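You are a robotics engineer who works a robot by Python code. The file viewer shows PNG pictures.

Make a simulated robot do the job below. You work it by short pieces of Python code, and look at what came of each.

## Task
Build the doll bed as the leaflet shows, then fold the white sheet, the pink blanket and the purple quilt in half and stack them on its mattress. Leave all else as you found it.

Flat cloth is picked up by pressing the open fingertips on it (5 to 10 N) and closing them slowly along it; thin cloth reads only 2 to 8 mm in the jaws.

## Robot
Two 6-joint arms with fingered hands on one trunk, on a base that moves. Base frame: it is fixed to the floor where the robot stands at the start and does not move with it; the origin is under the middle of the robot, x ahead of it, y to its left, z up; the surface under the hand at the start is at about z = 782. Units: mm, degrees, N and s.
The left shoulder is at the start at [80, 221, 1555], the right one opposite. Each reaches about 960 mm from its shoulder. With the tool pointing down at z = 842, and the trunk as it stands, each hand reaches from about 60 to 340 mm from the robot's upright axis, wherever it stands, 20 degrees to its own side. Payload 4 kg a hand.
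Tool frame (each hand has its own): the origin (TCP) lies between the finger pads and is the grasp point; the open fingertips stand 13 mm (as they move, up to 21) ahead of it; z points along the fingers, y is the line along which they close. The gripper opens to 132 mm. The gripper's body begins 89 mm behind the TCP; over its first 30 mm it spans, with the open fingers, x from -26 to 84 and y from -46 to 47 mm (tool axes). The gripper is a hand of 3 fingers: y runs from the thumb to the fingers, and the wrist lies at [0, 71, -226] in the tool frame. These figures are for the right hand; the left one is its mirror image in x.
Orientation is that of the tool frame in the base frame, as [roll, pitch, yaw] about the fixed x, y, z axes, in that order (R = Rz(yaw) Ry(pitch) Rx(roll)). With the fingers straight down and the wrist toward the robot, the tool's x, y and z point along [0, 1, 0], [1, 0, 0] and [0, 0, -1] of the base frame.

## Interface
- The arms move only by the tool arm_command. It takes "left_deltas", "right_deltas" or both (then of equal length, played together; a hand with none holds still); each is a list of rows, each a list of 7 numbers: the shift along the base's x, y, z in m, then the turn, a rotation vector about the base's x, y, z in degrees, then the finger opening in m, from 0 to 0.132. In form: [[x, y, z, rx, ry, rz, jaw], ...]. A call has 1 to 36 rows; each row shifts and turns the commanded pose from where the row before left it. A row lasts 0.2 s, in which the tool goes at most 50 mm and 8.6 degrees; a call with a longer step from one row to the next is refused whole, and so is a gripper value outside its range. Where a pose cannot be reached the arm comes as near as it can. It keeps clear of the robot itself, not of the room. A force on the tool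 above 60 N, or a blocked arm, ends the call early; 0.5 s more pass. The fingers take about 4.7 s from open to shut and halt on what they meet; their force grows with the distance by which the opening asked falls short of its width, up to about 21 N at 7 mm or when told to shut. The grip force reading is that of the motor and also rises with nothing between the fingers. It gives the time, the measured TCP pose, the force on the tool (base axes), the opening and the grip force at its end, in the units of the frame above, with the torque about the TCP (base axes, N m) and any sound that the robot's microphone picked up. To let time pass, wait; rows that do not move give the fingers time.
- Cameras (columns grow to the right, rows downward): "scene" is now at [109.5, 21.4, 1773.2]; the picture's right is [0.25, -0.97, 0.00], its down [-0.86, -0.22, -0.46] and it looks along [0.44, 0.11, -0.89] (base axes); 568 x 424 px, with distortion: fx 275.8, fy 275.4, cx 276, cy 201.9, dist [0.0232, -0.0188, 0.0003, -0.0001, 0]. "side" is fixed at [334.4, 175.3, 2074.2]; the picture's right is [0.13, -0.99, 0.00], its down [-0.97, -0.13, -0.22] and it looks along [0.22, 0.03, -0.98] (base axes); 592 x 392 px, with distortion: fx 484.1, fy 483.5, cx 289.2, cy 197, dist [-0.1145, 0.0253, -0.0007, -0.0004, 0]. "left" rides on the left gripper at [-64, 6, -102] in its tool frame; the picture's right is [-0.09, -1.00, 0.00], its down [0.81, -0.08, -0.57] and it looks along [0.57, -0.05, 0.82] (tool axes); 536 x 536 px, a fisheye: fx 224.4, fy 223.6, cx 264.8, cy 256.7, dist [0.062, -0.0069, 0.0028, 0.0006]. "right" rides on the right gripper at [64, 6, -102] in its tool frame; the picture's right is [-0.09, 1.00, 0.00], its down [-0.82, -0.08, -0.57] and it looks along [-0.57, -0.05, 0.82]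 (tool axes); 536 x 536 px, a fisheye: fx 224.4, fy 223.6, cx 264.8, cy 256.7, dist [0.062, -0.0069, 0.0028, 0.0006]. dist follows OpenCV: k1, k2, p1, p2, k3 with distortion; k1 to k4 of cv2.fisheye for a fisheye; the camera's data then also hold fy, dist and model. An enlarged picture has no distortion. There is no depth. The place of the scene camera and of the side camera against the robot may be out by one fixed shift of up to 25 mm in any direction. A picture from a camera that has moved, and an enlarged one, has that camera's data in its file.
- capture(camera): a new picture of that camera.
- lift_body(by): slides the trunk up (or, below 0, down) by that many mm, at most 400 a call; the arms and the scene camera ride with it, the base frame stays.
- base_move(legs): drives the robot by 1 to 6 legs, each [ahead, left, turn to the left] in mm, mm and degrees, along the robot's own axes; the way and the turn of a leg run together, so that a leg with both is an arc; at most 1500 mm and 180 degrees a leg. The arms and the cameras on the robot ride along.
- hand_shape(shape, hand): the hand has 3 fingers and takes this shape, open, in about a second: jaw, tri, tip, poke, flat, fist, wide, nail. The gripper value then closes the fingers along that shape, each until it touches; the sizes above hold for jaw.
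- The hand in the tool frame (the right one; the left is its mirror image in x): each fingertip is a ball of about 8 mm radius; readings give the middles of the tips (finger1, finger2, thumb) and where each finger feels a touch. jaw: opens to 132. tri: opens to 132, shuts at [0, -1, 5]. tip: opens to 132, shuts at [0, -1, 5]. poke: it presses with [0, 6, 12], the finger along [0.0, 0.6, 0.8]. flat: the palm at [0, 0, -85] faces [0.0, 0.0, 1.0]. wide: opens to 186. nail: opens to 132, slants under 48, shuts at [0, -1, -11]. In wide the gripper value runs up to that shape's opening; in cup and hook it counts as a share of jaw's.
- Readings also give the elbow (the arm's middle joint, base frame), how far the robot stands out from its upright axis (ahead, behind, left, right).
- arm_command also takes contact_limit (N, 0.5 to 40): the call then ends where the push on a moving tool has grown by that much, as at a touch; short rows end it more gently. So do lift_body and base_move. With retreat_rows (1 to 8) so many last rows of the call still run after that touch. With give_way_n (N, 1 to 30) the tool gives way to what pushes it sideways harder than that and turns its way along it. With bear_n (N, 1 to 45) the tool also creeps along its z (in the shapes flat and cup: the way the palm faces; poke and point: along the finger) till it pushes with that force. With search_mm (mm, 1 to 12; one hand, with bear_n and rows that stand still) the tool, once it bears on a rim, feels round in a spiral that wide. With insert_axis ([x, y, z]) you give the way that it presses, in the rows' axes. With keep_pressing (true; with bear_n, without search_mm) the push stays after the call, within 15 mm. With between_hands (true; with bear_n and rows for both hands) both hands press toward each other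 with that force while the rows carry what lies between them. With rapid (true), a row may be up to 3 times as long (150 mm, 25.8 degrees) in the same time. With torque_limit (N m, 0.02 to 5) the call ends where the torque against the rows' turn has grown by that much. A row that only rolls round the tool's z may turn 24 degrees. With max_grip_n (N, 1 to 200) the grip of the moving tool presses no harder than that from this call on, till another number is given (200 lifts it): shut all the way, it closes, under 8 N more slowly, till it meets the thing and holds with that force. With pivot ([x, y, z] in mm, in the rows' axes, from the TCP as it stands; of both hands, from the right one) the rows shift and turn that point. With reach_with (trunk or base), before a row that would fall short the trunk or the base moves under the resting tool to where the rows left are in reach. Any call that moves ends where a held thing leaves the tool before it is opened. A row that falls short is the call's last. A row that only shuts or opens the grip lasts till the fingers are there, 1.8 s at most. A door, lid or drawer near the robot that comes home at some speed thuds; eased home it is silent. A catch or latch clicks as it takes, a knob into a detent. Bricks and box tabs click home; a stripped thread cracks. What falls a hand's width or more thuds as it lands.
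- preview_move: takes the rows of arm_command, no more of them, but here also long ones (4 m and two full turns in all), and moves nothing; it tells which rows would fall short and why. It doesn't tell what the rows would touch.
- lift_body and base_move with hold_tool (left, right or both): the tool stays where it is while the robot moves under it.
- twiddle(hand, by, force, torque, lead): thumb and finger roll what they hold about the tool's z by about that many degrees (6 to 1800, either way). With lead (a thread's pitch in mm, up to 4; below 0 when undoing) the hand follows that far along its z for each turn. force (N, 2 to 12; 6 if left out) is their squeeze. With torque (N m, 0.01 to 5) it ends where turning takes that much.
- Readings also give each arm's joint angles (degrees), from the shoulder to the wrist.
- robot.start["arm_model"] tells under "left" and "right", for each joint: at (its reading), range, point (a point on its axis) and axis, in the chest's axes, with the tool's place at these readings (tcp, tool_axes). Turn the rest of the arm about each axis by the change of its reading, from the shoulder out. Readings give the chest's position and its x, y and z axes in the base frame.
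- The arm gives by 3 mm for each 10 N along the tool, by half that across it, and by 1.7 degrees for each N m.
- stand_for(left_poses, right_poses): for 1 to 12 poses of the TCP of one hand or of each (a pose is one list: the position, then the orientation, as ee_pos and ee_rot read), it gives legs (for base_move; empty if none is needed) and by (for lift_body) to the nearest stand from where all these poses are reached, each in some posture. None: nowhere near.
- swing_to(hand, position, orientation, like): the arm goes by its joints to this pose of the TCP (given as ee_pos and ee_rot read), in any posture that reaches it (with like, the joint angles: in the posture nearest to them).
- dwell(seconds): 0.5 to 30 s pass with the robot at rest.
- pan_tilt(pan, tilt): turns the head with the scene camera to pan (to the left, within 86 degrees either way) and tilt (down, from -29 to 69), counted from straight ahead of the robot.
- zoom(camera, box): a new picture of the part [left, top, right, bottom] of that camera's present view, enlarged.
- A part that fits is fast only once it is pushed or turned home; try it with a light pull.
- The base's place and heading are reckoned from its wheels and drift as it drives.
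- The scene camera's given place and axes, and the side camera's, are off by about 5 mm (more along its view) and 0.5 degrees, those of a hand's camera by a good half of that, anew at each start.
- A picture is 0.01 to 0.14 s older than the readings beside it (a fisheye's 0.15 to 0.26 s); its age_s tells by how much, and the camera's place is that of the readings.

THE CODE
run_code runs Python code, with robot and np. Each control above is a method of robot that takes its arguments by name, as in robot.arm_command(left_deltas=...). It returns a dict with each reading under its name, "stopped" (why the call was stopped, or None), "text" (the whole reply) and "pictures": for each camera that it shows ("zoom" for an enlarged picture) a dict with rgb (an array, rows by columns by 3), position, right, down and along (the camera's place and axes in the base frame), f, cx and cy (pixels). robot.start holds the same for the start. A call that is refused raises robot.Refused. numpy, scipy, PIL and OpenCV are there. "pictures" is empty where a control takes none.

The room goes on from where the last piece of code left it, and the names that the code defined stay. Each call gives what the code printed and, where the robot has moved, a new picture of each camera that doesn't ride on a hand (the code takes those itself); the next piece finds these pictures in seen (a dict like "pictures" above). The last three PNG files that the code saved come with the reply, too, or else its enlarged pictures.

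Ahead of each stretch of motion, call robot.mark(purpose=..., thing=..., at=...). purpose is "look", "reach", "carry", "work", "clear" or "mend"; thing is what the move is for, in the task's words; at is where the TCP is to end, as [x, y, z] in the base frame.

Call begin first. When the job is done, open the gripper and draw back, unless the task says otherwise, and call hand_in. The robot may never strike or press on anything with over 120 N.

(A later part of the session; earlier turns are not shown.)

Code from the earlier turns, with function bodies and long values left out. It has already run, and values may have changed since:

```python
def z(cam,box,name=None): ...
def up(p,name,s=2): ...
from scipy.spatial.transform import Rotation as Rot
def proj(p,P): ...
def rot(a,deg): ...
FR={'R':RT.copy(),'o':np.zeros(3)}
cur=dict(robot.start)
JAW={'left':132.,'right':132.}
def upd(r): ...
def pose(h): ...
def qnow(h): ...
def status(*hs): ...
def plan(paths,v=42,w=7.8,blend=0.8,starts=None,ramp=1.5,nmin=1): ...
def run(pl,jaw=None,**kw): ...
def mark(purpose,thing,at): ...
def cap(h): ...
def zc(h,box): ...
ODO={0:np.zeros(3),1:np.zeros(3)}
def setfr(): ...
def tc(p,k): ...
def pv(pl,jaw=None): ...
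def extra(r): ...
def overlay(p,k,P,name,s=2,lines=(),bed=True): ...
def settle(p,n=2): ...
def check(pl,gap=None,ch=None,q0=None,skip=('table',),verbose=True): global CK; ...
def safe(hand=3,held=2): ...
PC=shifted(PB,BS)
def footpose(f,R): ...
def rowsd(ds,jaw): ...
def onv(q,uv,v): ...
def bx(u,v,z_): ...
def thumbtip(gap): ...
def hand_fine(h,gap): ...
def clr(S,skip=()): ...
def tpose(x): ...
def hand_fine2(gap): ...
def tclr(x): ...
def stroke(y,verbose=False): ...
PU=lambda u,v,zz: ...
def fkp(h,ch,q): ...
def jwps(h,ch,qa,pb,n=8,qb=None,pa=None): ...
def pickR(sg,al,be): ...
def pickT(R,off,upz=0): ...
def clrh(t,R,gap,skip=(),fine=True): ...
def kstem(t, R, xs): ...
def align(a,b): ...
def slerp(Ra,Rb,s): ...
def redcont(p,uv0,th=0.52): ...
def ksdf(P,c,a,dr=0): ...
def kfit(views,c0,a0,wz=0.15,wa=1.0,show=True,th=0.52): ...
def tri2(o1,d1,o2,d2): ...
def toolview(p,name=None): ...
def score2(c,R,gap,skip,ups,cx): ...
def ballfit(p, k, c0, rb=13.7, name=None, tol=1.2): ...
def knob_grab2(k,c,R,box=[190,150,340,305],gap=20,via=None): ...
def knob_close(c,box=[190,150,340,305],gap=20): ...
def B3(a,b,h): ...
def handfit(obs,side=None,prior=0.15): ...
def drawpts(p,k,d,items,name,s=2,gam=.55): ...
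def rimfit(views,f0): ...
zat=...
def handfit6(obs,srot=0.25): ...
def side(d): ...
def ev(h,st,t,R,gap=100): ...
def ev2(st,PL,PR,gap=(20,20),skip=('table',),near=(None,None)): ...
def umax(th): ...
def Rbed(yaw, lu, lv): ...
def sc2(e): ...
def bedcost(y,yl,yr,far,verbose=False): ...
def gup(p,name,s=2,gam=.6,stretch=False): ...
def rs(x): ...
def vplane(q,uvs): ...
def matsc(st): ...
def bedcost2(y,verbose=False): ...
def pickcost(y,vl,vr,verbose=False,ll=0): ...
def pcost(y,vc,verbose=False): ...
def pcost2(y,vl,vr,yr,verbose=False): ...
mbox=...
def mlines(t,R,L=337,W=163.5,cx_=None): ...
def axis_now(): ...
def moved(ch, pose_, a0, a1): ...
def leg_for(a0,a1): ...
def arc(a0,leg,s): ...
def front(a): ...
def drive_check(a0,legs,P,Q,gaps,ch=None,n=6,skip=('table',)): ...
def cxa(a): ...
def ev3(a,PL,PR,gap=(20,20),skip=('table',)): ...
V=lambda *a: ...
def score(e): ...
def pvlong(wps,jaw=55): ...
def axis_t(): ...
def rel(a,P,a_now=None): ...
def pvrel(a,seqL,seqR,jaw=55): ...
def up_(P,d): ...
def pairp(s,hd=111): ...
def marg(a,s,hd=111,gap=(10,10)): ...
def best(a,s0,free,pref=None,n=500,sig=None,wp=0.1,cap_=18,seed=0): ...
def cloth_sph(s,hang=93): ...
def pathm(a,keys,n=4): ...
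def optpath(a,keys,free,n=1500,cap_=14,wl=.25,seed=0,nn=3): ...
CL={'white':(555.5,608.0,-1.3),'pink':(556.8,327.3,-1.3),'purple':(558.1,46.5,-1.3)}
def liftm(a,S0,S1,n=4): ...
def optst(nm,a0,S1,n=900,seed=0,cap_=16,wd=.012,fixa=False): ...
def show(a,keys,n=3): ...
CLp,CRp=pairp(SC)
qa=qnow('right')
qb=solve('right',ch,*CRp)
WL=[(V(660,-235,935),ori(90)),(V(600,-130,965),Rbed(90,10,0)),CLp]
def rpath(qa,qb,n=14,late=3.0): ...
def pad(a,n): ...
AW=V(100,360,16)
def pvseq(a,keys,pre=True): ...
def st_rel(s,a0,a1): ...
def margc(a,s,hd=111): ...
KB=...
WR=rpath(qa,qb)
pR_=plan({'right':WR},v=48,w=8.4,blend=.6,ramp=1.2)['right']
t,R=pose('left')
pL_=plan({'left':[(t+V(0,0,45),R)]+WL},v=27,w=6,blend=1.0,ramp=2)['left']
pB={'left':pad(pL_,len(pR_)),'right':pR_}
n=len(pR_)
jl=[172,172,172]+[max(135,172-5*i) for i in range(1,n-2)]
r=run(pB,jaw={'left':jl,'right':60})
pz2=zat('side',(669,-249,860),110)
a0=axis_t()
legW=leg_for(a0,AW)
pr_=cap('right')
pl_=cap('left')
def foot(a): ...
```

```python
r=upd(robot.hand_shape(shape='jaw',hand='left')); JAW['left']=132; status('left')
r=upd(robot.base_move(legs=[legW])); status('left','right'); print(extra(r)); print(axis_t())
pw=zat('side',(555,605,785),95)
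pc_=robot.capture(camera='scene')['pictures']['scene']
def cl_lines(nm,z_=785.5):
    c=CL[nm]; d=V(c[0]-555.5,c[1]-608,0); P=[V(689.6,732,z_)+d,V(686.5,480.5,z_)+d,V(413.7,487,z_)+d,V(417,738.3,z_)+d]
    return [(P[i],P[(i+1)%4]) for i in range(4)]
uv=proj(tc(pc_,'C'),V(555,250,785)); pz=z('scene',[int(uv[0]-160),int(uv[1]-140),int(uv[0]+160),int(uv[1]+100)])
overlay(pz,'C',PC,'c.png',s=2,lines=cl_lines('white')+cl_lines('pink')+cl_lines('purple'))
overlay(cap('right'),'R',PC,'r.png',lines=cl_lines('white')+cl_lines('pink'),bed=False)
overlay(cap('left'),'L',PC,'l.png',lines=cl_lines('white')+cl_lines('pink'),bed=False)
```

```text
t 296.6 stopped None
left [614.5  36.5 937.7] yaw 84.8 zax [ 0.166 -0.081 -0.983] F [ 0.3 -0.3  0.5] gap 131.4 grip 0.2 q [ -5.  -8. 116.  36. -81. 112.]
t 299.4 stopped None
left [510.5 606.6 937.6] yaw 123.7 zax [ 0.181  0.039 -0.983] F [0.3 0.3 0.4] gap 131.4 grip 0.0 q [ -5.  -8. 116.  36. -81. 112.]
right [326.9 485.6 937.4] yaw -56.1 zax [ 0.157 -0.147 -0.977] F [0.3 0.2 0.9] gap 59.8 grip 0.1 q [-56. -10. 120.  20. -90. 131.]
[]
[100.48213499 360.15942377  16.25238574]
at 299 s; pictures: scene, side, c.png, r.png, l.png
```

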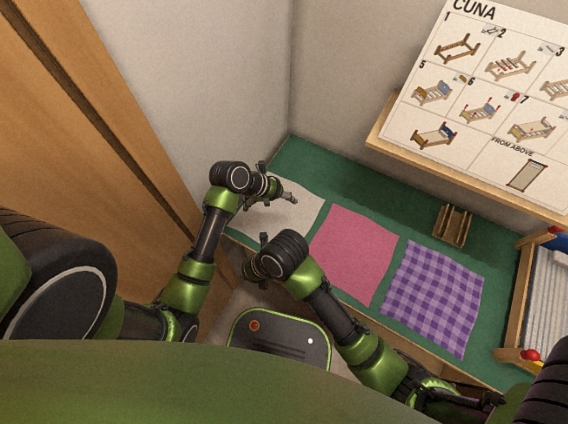

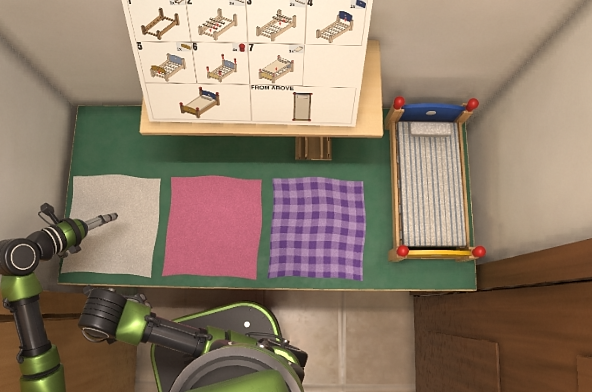

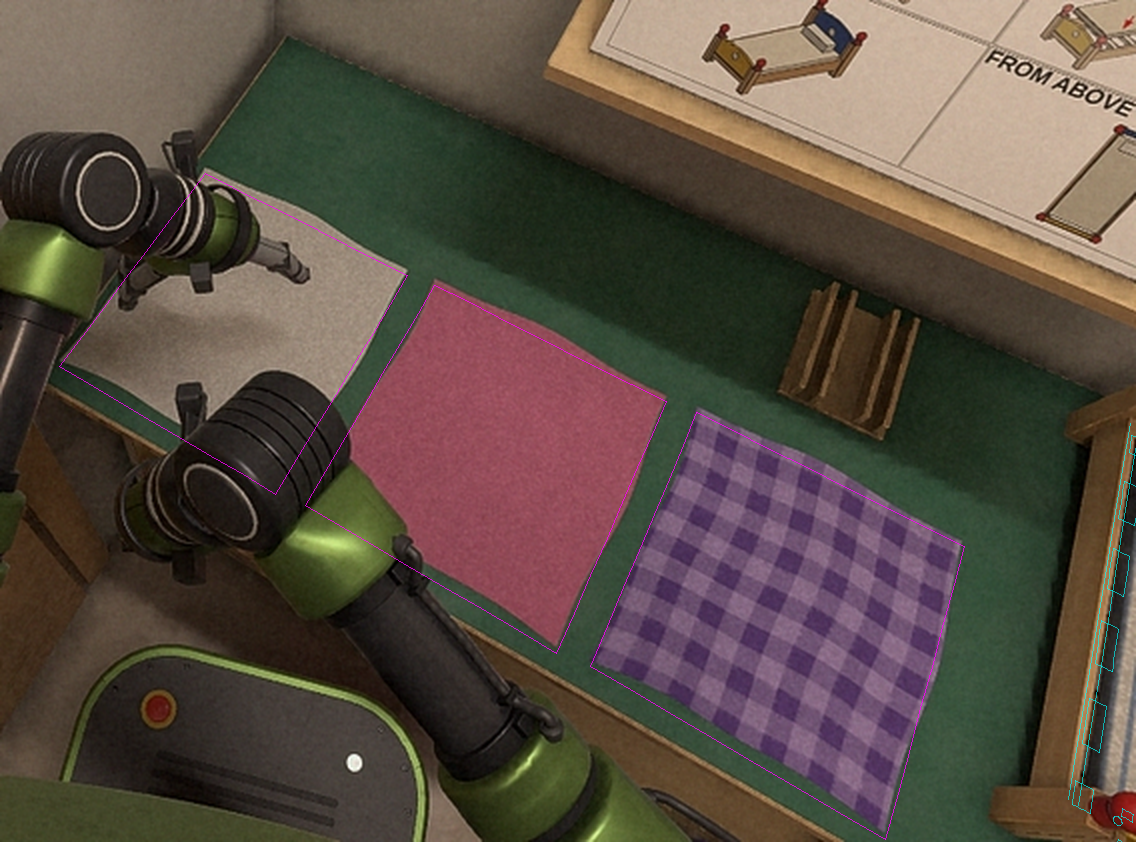

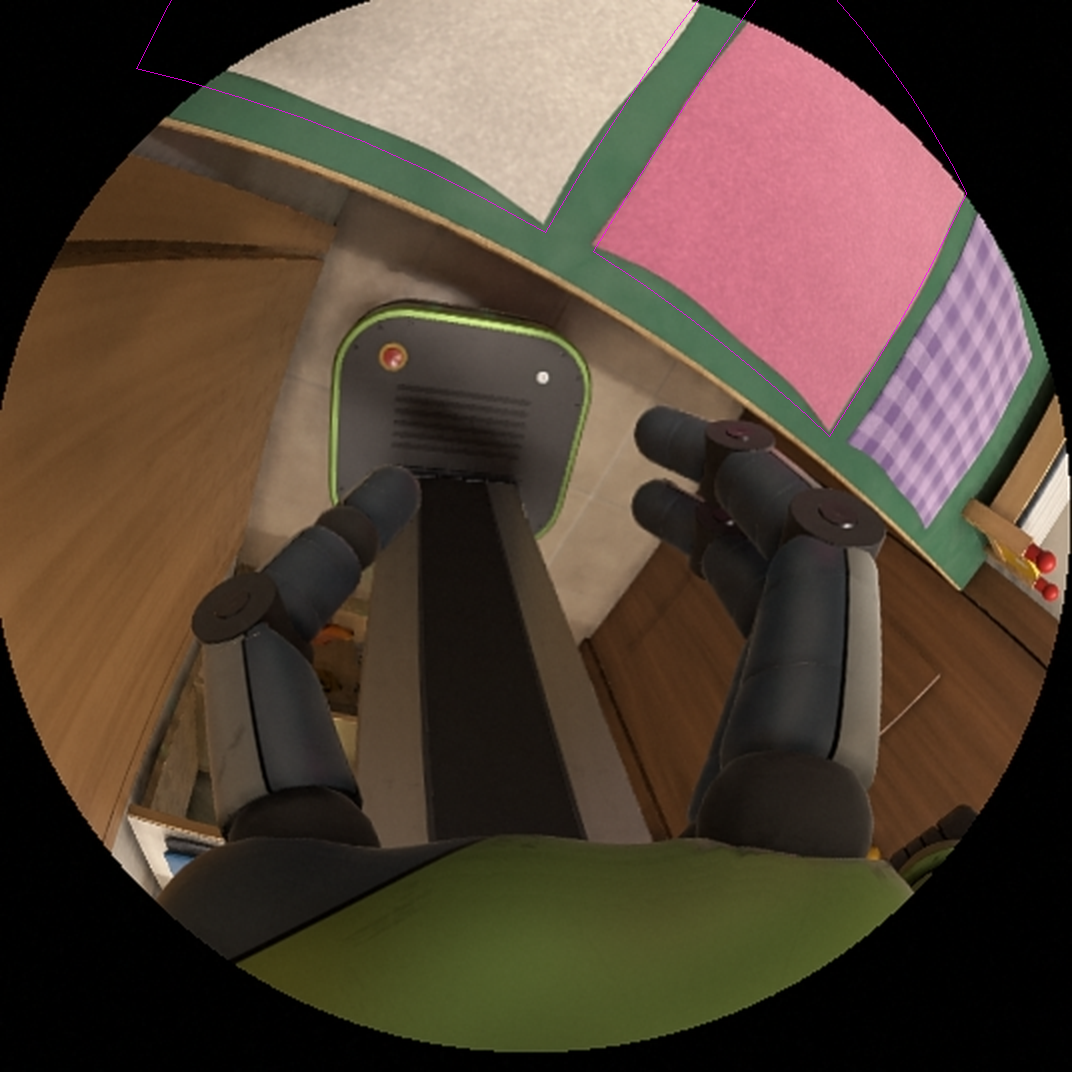

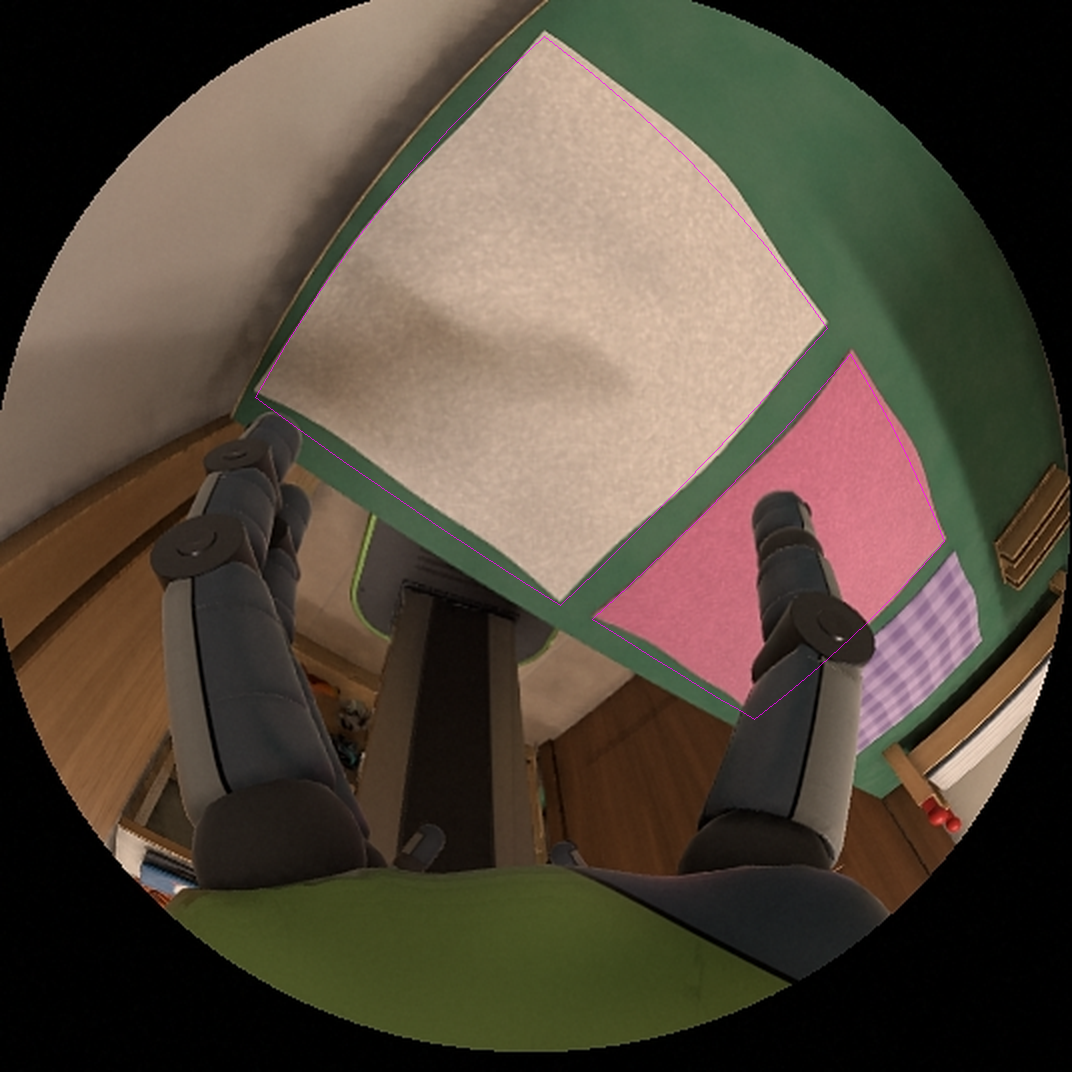

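```python
ODO[3]=ODO[2]+V(2.5,0,0); ST=3; setfr(); print(axis_t())
def pairplan(keys,v=42,w=7.5,blend=.8,ramp=1.5,hd=111,nmin=1,s0=None):
    # both hands follow one pair state, so that their distance stays as it is
    K=[np.array(PS if s0 is None else s0,float)]+[np.array(k,float) for k in keys]; H=hd if isinstance(hd,(list,tuple)) else [hd]*len(K)
    K=[np.r_[k,h_] for k,h_ in zip(K,H)]; s=[0]
    for a,b in zip(K[:-1],K[1:]):
        Pa,Pb=pairp(a[:8],a[8]),pairp(b[:8],b[8])
        s.append(s[-1]+max(max(np.linalg.norm(x[0]-y[0])/v,np.degrees(Rot.from_matrix(y[1]@x[1].T).magnitude())/w) for x,y in zip(Pa,Pb))+1e-3)
    s=np.array(s); K=np.array(K); L=s[-1]; rp=min(ramp,L); n=max(int(np.ceil(L+rp)),nmin)
    tt=(np.arange(n*20)+.5)/20; vel=np.minimum(1,np.minimum(tt,n-tt)/max(rp,1e-3)); fr=np.cumsum(vel)[19::20]/vel.sum()
    SS=[]
    for x in fr*L:
        hw=max(min(blend,x,L-x),0); xs=np.clip(x+np.linspace(-1,1,9)*hw,0,L); SS.append(np.array([np.interp(xs,s,K[:,k]).mean() for k in range(9)]))
    P=[pairp(k[:8],k[8]) for k in SS]; global PSS; PSS=SS
    return {'left':[p[0] for p in P],'right':[p[1] for p in P]}
def pstate():
    (tl,Rl),(tr,Rr)=pose('left'),pose('right'); a=tl+8*Rl[:,2]; b=tr+8*Rr[:,2]; c=(a+b)/2; phi=np.degrees(np.arctan2(a[1]-b[1],a[0]-b[0])); o=[*c,phi]
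    for R_ in (Rl,Rr):
        zz=rot([0,0,1],-phi)@R_[:,2]; o+=[np.degrees(np.arcsin(zz[0])),np.degrees(np.arctan2(-zz[1],-zz[2]))]
    return np.array(o),np.linalg.norm(a-b)/2
PS,h0=pstate(); print(PS.round(1),h0)
SW=V(555.5,608,789,-1.3,0,-1.2,0,1.2)
pW=pairplan([SW+V(-25,-14,78,11,1,0,0,-11),SW+V(0,0,22,0,0,0,0,-4),SW+V(0,0,4,0,0,0,0,0)],v=26,w=5,blend=.8,ramp=2)
n=len(pW['left']); print(n)
check(pW,gap={'left':[max(60,132-5.6*i) for i in range(n)],'right':60})
print(pv(pW,{'left':60,'right':60}))
```

```text
[ 97.98213585 360.16150133  16.25238574]
[417.6 545.7 929.7  33.7   9.9   3.9   2.8  12.1] 110.43488908259113
13
left 13 rows; joint margin (19, 0, 1) arm (34.6, 'lwall12', 6) hand (72.1, 'lwall8', 6) held (999,) dq 11 q end [ -8.  39.  27.  39. -77.  68.]
right 13 rows; joint margin (16, 0, 1) arm (163.7, 'ldoor12', 12) hand (88.9, 'lwall27', 12) held (999,) dq 6 q end [-45.   9.  75.  22. -51. 143.]
  arm to arm (30, 10, 7, 12)
True
at 299 s; pictures: scene, side
```

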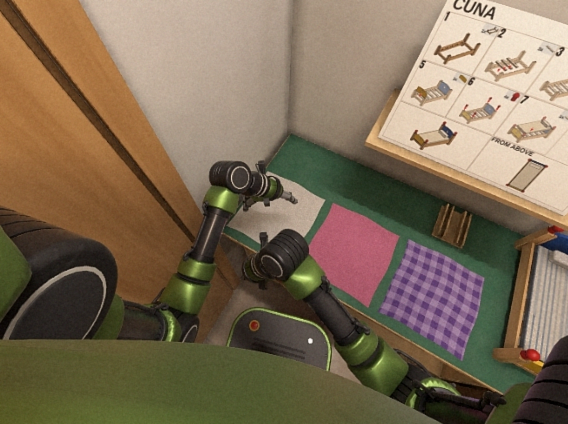

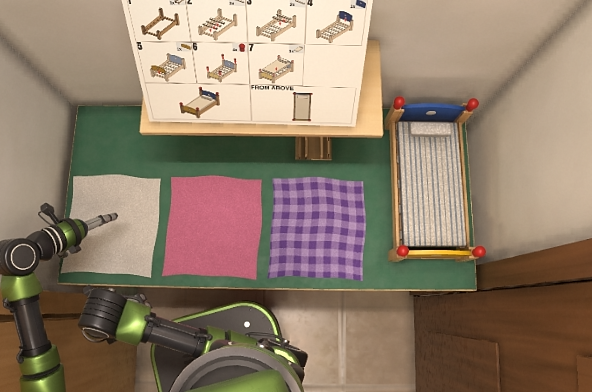

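```python
pW=pairplan([SW+V(-25,-14,78,11,1,0,0,-11),SW+V(0,0,24,0,0,0,0,-4),SW+V(0,0,7,0,0,0,0,0)],v=26,w=5,blend=.8,ramp=2.5)
check(pW,gap=80); assert safe() and pv(pW,{'left':60,'right':60})
mark('reach','white sheet',(555,608,797))
r=run(settle(pW,2),jaw={'left':60,'right':60},max_grip_n=200); status('left','right'); print(extra(r)); print(cur['left_fingertips'],cur['right_fingertips'])
print(pstate())
F0_={h:np.array(cur[h+'_force']) for h in ('left','right')}
cline=[(V(420,611,785.5),V(692,605,785.5))]
overlay(cap('right'),'R',PC,'r.png',lines=cl_lines('white')+cline,bed=False)
overlay(cap('left'),'L',PC,'l.png',lines=cl_lines('white')+cline,bed=False)
overlay(zat('side',(555,605,820),85),'S',PC,'s.png',lines=cl_lines('white')+cline,bed=False)
```

```text
left 13 rows; joint margin (19, 0, 1) arm (34.6, 'lwall12', 6) hand (72.1, 'lwall8', 6) held (999,) dq 11 q end [ -8.  38.  29.  39. -78.  69.]
right 13 rows; joint margin (16, 0, 1) arm (163.8, 'ldoor12', 12) hand (85.6, 'lwall27', 12) held (999,) dq 6 q end [-45.   9.  76.  22. -51. 143.]
  arm to arm (28, 10, 7, 12)
["left joints allow a turn about the tool's z of: [10.0, -50.0]", "right joints allow a turn about the tool's z of: [10.0, -70.0]", 'stops so far: 1']
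t 302.8 stopped None
left [667.4 604.7 803.8] yaw 88.7 zax [-0.001  0.021 -1.   ] F [0.  0.4 0.3] gap 59.2 grip 0.1 q [ -8.  36.  34.  39. -80.  70.]
right [445.3 609.9 803.9] yaw -91.1 zax [ 0.001 -0.016 -1.   ] F [0.2 0.3 1.3] gap 59.8 grip 0.0 q [-45.   8.  77.  22. -51. 143.]
['left_mean force: [0.27, 0.2, 0.22]', 'right_mean force: [0.02, 0.27, 1.0]']
[[-11.9, 37.7, 4.9], [11.8, 38.5, 4.8], [-0.1, -38.7, 3.8]] [[12.1, 37.3, 4.7], [-12.1, 37.5, 4.7], [-0.3, -39.2, 4.4]]
(array([556.37128238, 607.34226   , 795.85138292,  -1.26929424,  -0.09833776,  -1.20013734,   0.10189871,   0.89978702]), np.float64(111.0477423190472))
at 303 s; pictures: scene, side, r.png, l.png, s.png
```

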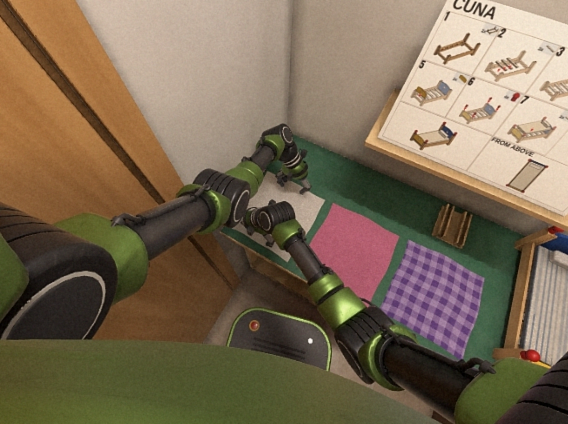

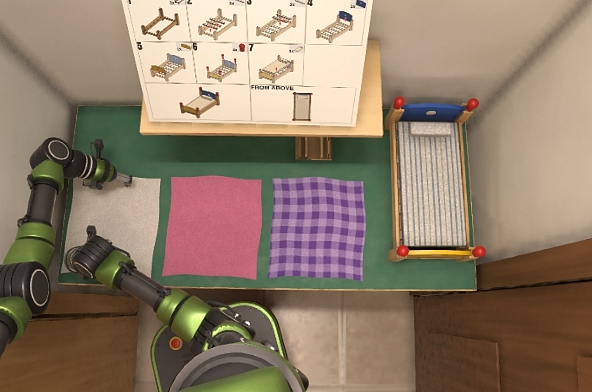

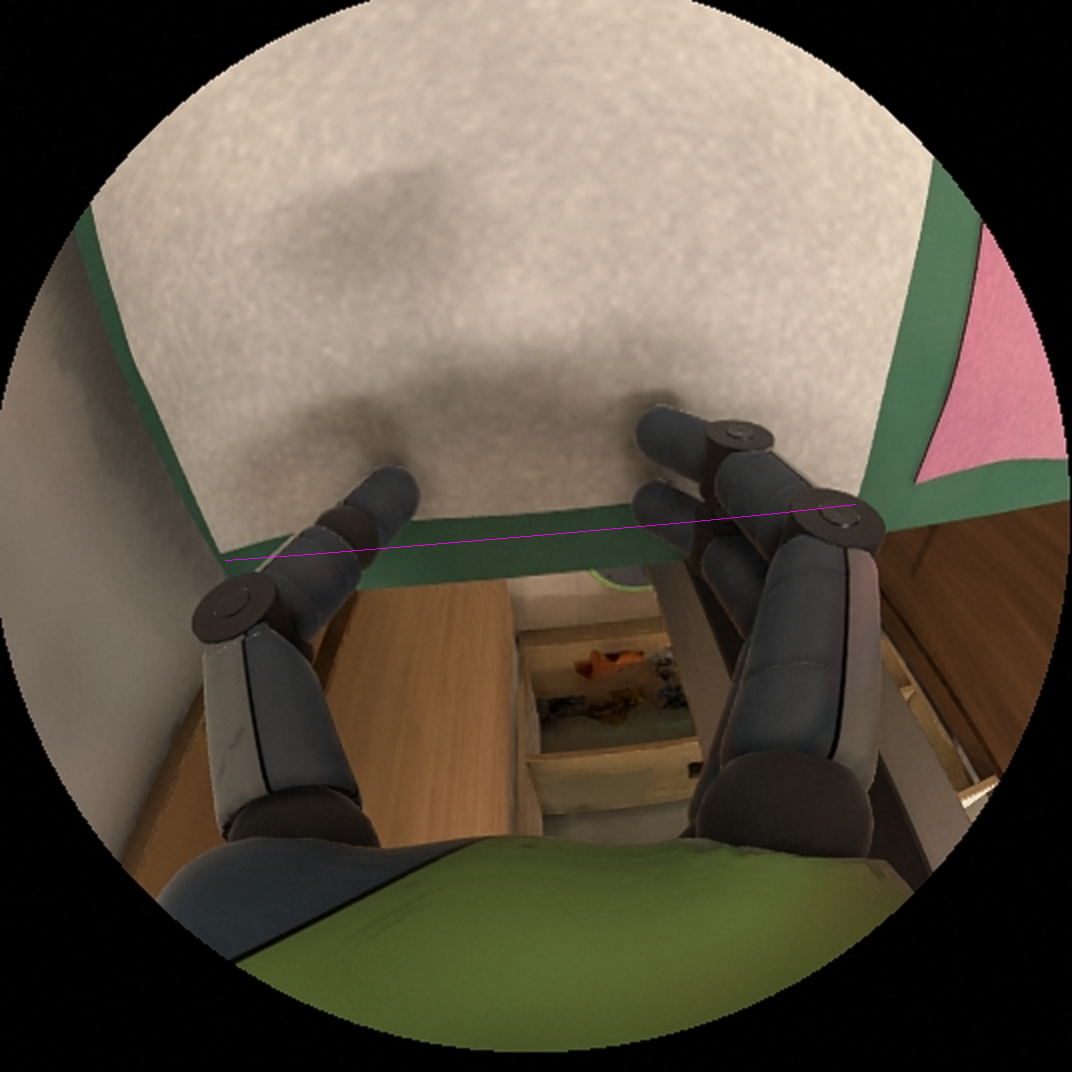

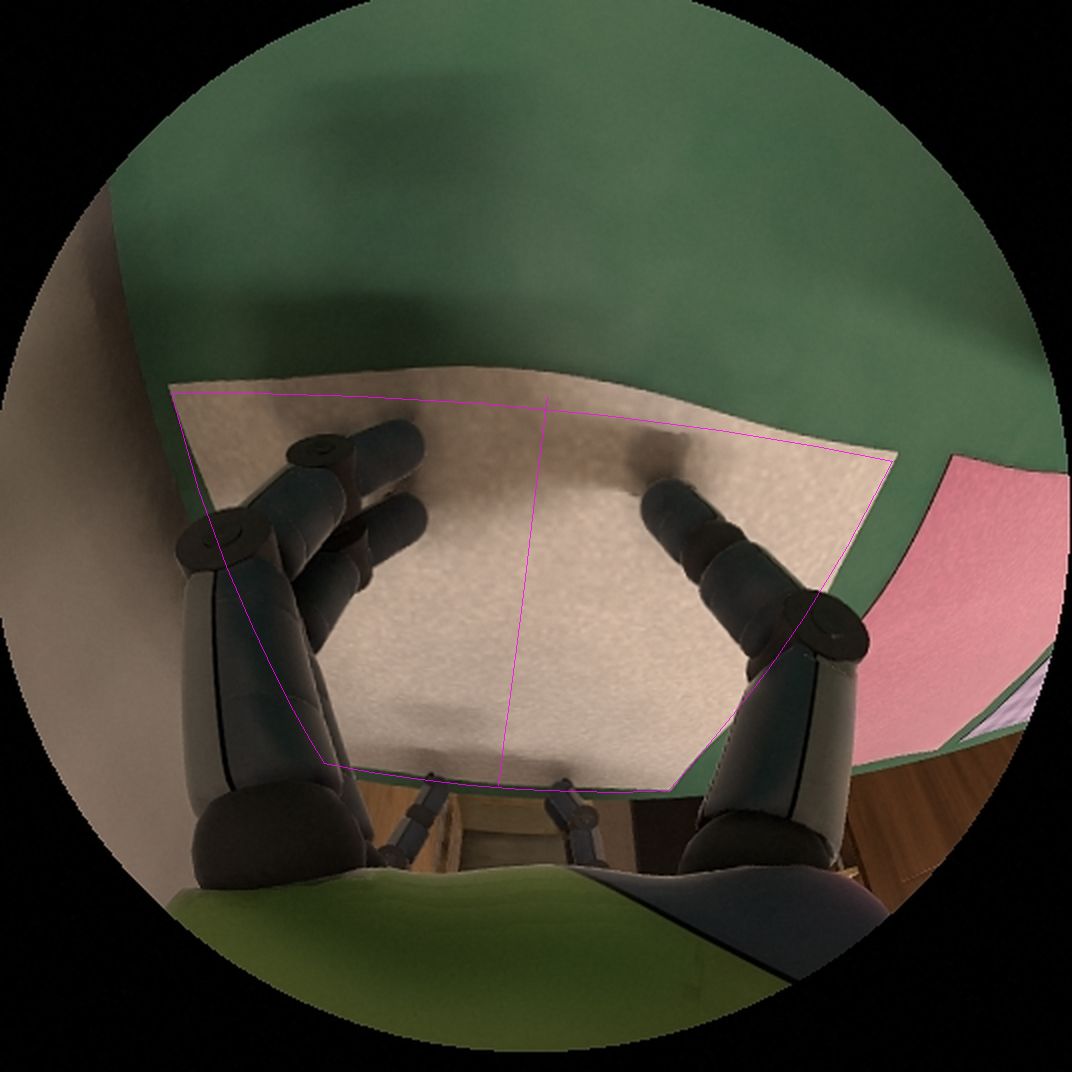

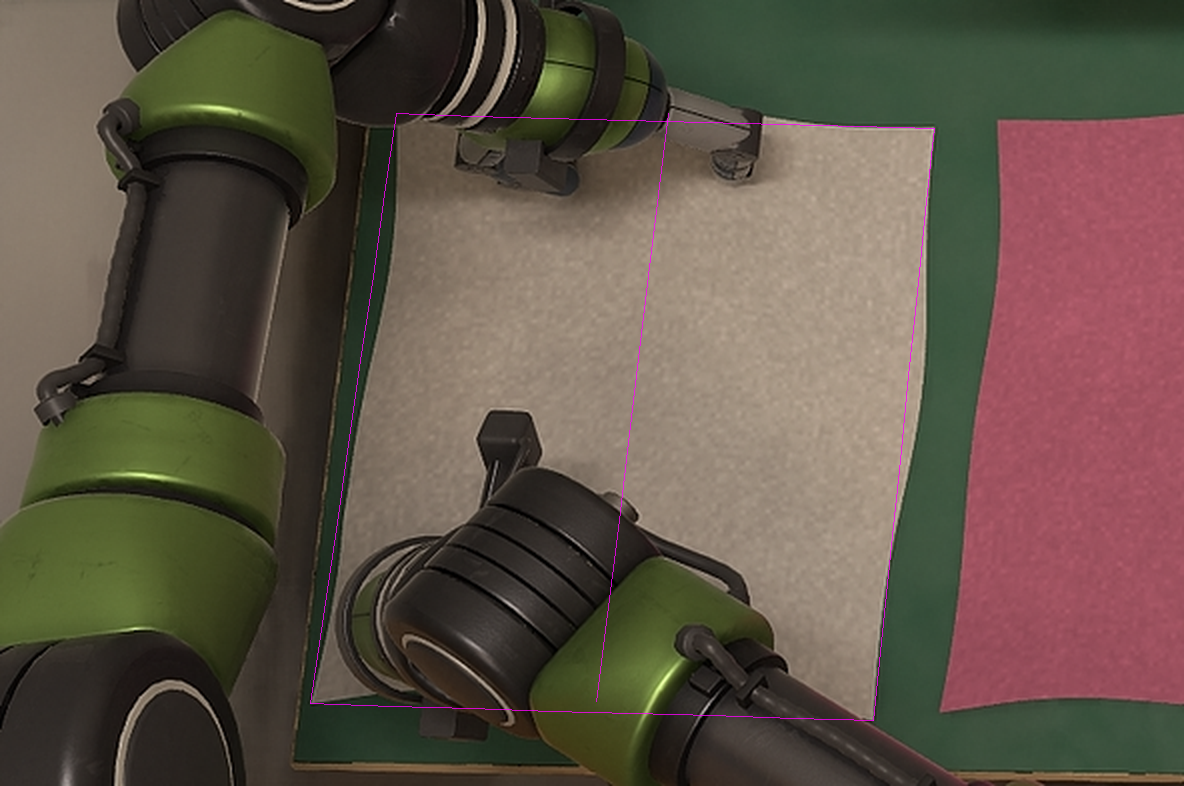

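```python
mark('work','white sheet',(555,608,797))
rows=rowsd([(1,0,-2),(1,0,-1)]+[(0,0,0)]*5,60)
r=upd(robot.arm_command(left_deltas=rows,right_deltas=rows,bear_n=7,keep_pressing=True)); status('left','right'); print(extra(r)); print(cur['left_fingertips'],cur['right_fingertips']); print(cur['left_ft_torque'],cur['right_ft_torque'])
```

```text
t 304.7 stopped None
left [669.  603.9 796.5] yaw 88.5 zax [-0.001  0.014 -1.   ] F [-3.3  0.8  8.1] gap 59.5 grip 0.0 q [ -8.  40.  25.  40. -76.  67.]
right [446.5 610.7 796.6] yaw -91.1 zax [ 0.002 -0.011 -1.   ] F [-1.4 -0.8  7.6] gap 59.2 grip 0.1 q [-45.   8.  75.  23. -50. 142.]
['left_mean force: [-2.42, 0.35, 6.7]', 'right_mean force: [-1.15, -0.37, 4.78]', 'right_touch: [-, -, [-0.5, -41.8, 13.2]]']
[[-11.9, 37.7, 4.9], [11.8, 38.5, 4.8], [-0.1, -38.7, 3.8]] [[12.1, 37.3, 4.7], [-12.1, 37.5, 4.7], [-0.3, -37.6, 4.4]]
[-0.25, 0.04, -0.11] [0.0, 0.14, 0.02]
at 305 s; pictures: scene, side
```

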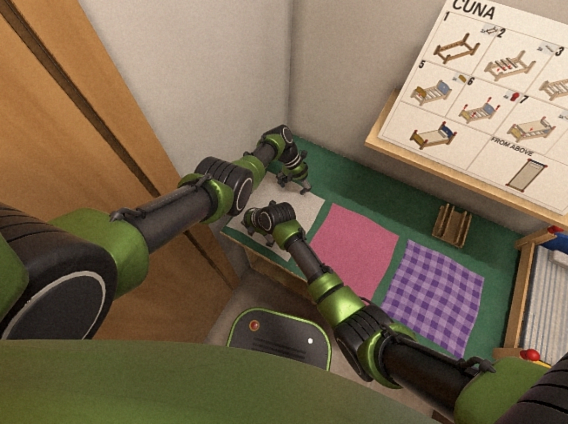

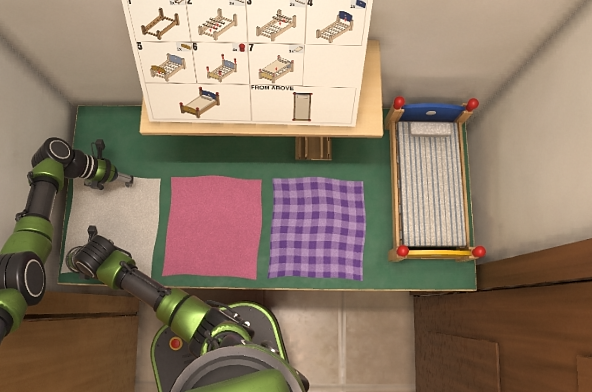

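```python
def Rof(h): return Rot.from_euler('xyz',cur[h+'_ee_rot'],degrees=True).as_matrix()
bR=Rot.from_euler('xyz',[173.6,28.7,-150.1],degrees=True).as_matrix().T@V(-.1,.14,0); bL=Rot.from_euler('xyz',[180,-.3,-114],degrees=True).as_matrix().T@V(-.05,.02,0)
def split(h,b):
    R_=Rof(h); tq=R_.T@np.array(cur[h+'_ft_torque'])-b; F=R_.T@(np.array(cur[h+'_force'])-F0_[h])
    return F.round(1),tq.round(3),'cop y',round((tq[0]*1000+13*F[1])/F[2],1),'cop x',round((13*F[0]-tq[1]*1000)/F[2],1)
print(bR,bL); print(split('left',bL)); print(split('right',bR))
up(zc('left',[150,170,390,330]),'l.png',2); up(zc('right',[150,160,390,320]),'r.png',2)
```

```text
[0.01482499 0.17105203 0.01101921] [0.00206589 0.05381201 0.00001082]
(array([ 3.4,  0.4, -7.8]), array([0.243, 0.008, 0.111]), 'cop y', np.float64(-31.9), 'cop x', np.float64(-4.7))
(array([-1.6,  1.2, -6.3]), array([-0.001, -0.31 , -0.032]), 'cop y', np.float64(-2.4), 'cop x', np.float64(-46.0))
at 305 s; pictures: l.png, r.png
```

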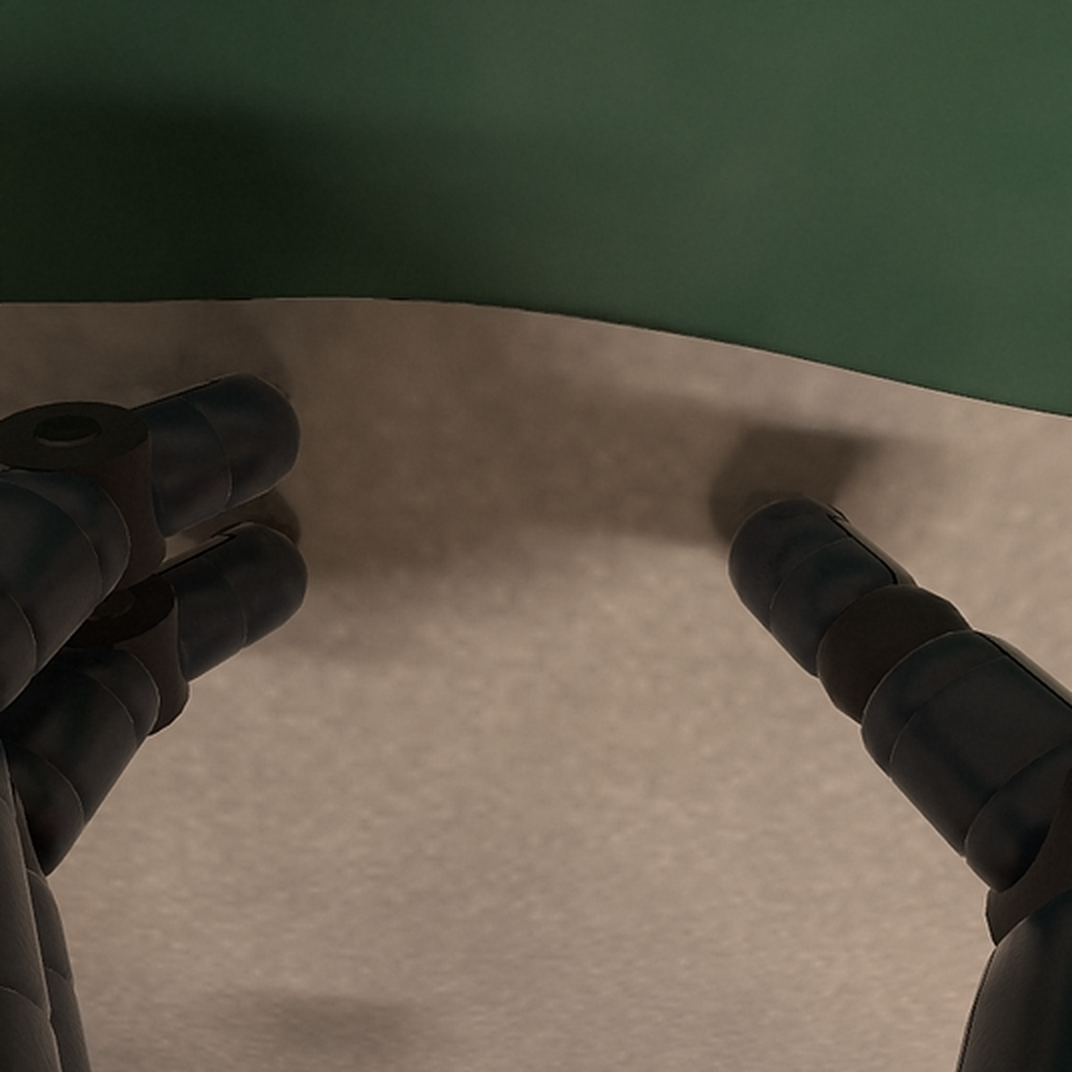

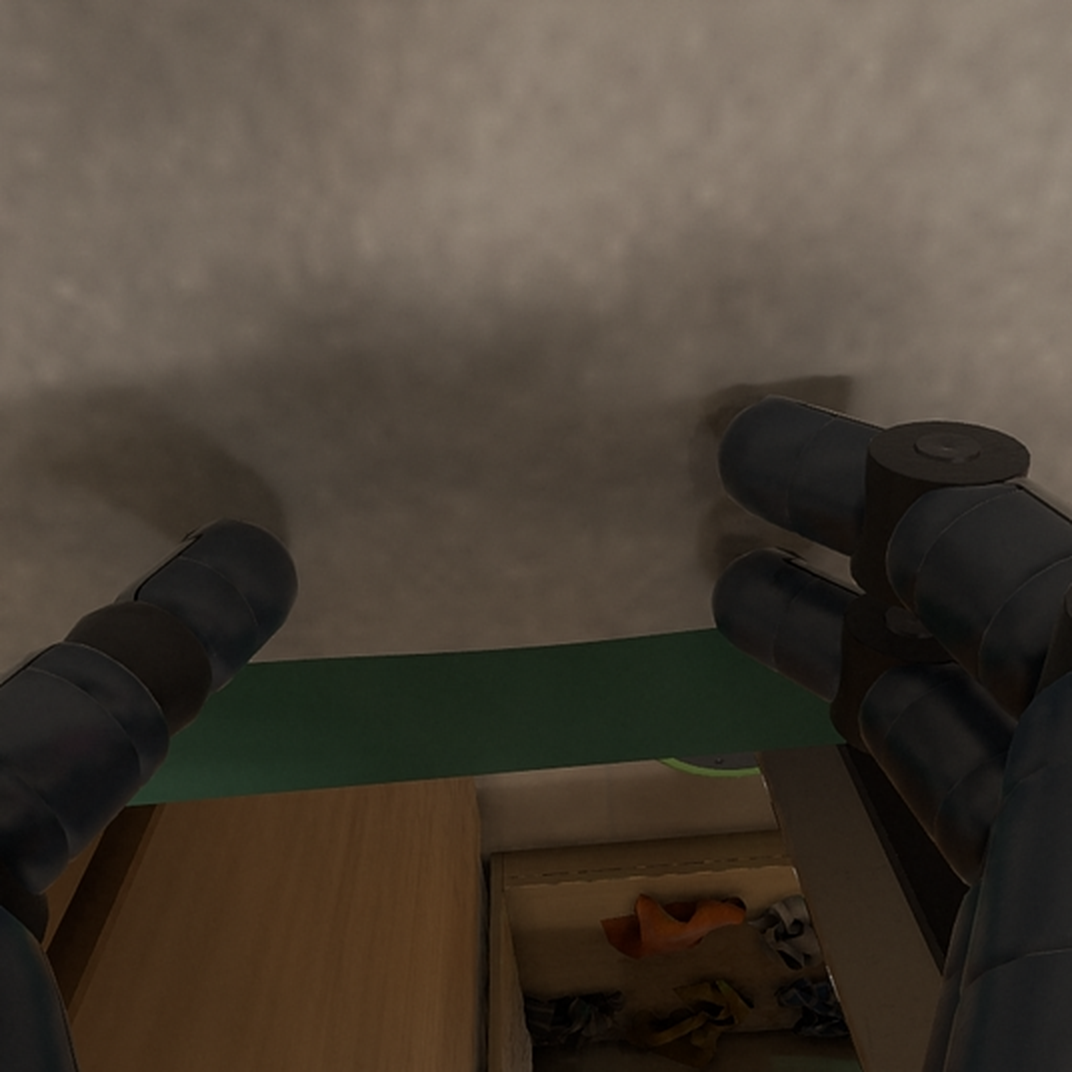

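```python
def close_rows(g0,dl=0,dr=0):
    js=[g0]+list(np.arange(g0-4,11,-4))+[0,0]
    out={}
    for h,dv in (('left',dl),('right',dr)):
        rows=[[0,0,0,0,0,0,float(j)/1000] for j in js]; rows[0][3:6]=[float(x) for x in FR['R']@V(-dv,0,0)]; out[h+'_deltas']=rows
    return out
r=upd(robot.arm_command(**close_rows(60,1.0,-0.8),bear_n=7)); JAW['left']=JAW['right']=0
status('left','right'); print(extra(r)); print(cur['left_fingertips'],cur['right_fingertips']); print(cur['left_ft_torque'],cur['right_ft_torque'])
up(cap('left'),'l.png',2); up(cap('right'),'r.png',2)
overlay(zat('side',(555,605,820),85),'S',PC,'s.png',lines=cl_lines('white')+cline,bed=False)
```

```text
t 306.2 stopped stopped in row 3 (left hand): the held thing left the tool; the commanded pose is now the measured one
left [672.3 605.  796.7] yaw 88.4 zax [ 0.005  0.009 -1.   ] F [-0.5  0.3  5.1] gap 51.1 grip 0.1 q [ -8.  40.  24.  40. -76.  66.]
right [447.4 608.9 796.1] yaw -91.0 zax [-0.    -0.019 -1.   ] F [ 0.  -2.2  5.6] gap 37.5 grip 4.6 q [-45.   8.  75.  23. -50. 142.]
['left_mean force: [-0.85, 1.84, 3.76]', 'right_mean force: [-0.44, -2.43, 5.29]', 'stopped in row 3 (left hand): the held thing left the tool; the commanded pose is now the measured one']
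[[-13.0, 34.6, 5.1], [11.9, 33.1, 5.3], [0.5, -33.7, 4.5]] [[12.6, 25.6, 3.9], [-11.3, 27.5, 4.3], [0.2, -23.5, 3.0]]
[0.0, 0.03, 0.01] [-0.28, 0.03, 0.05]
at 306 s; pictures: scene, side, l.png, r.png, s.png
```

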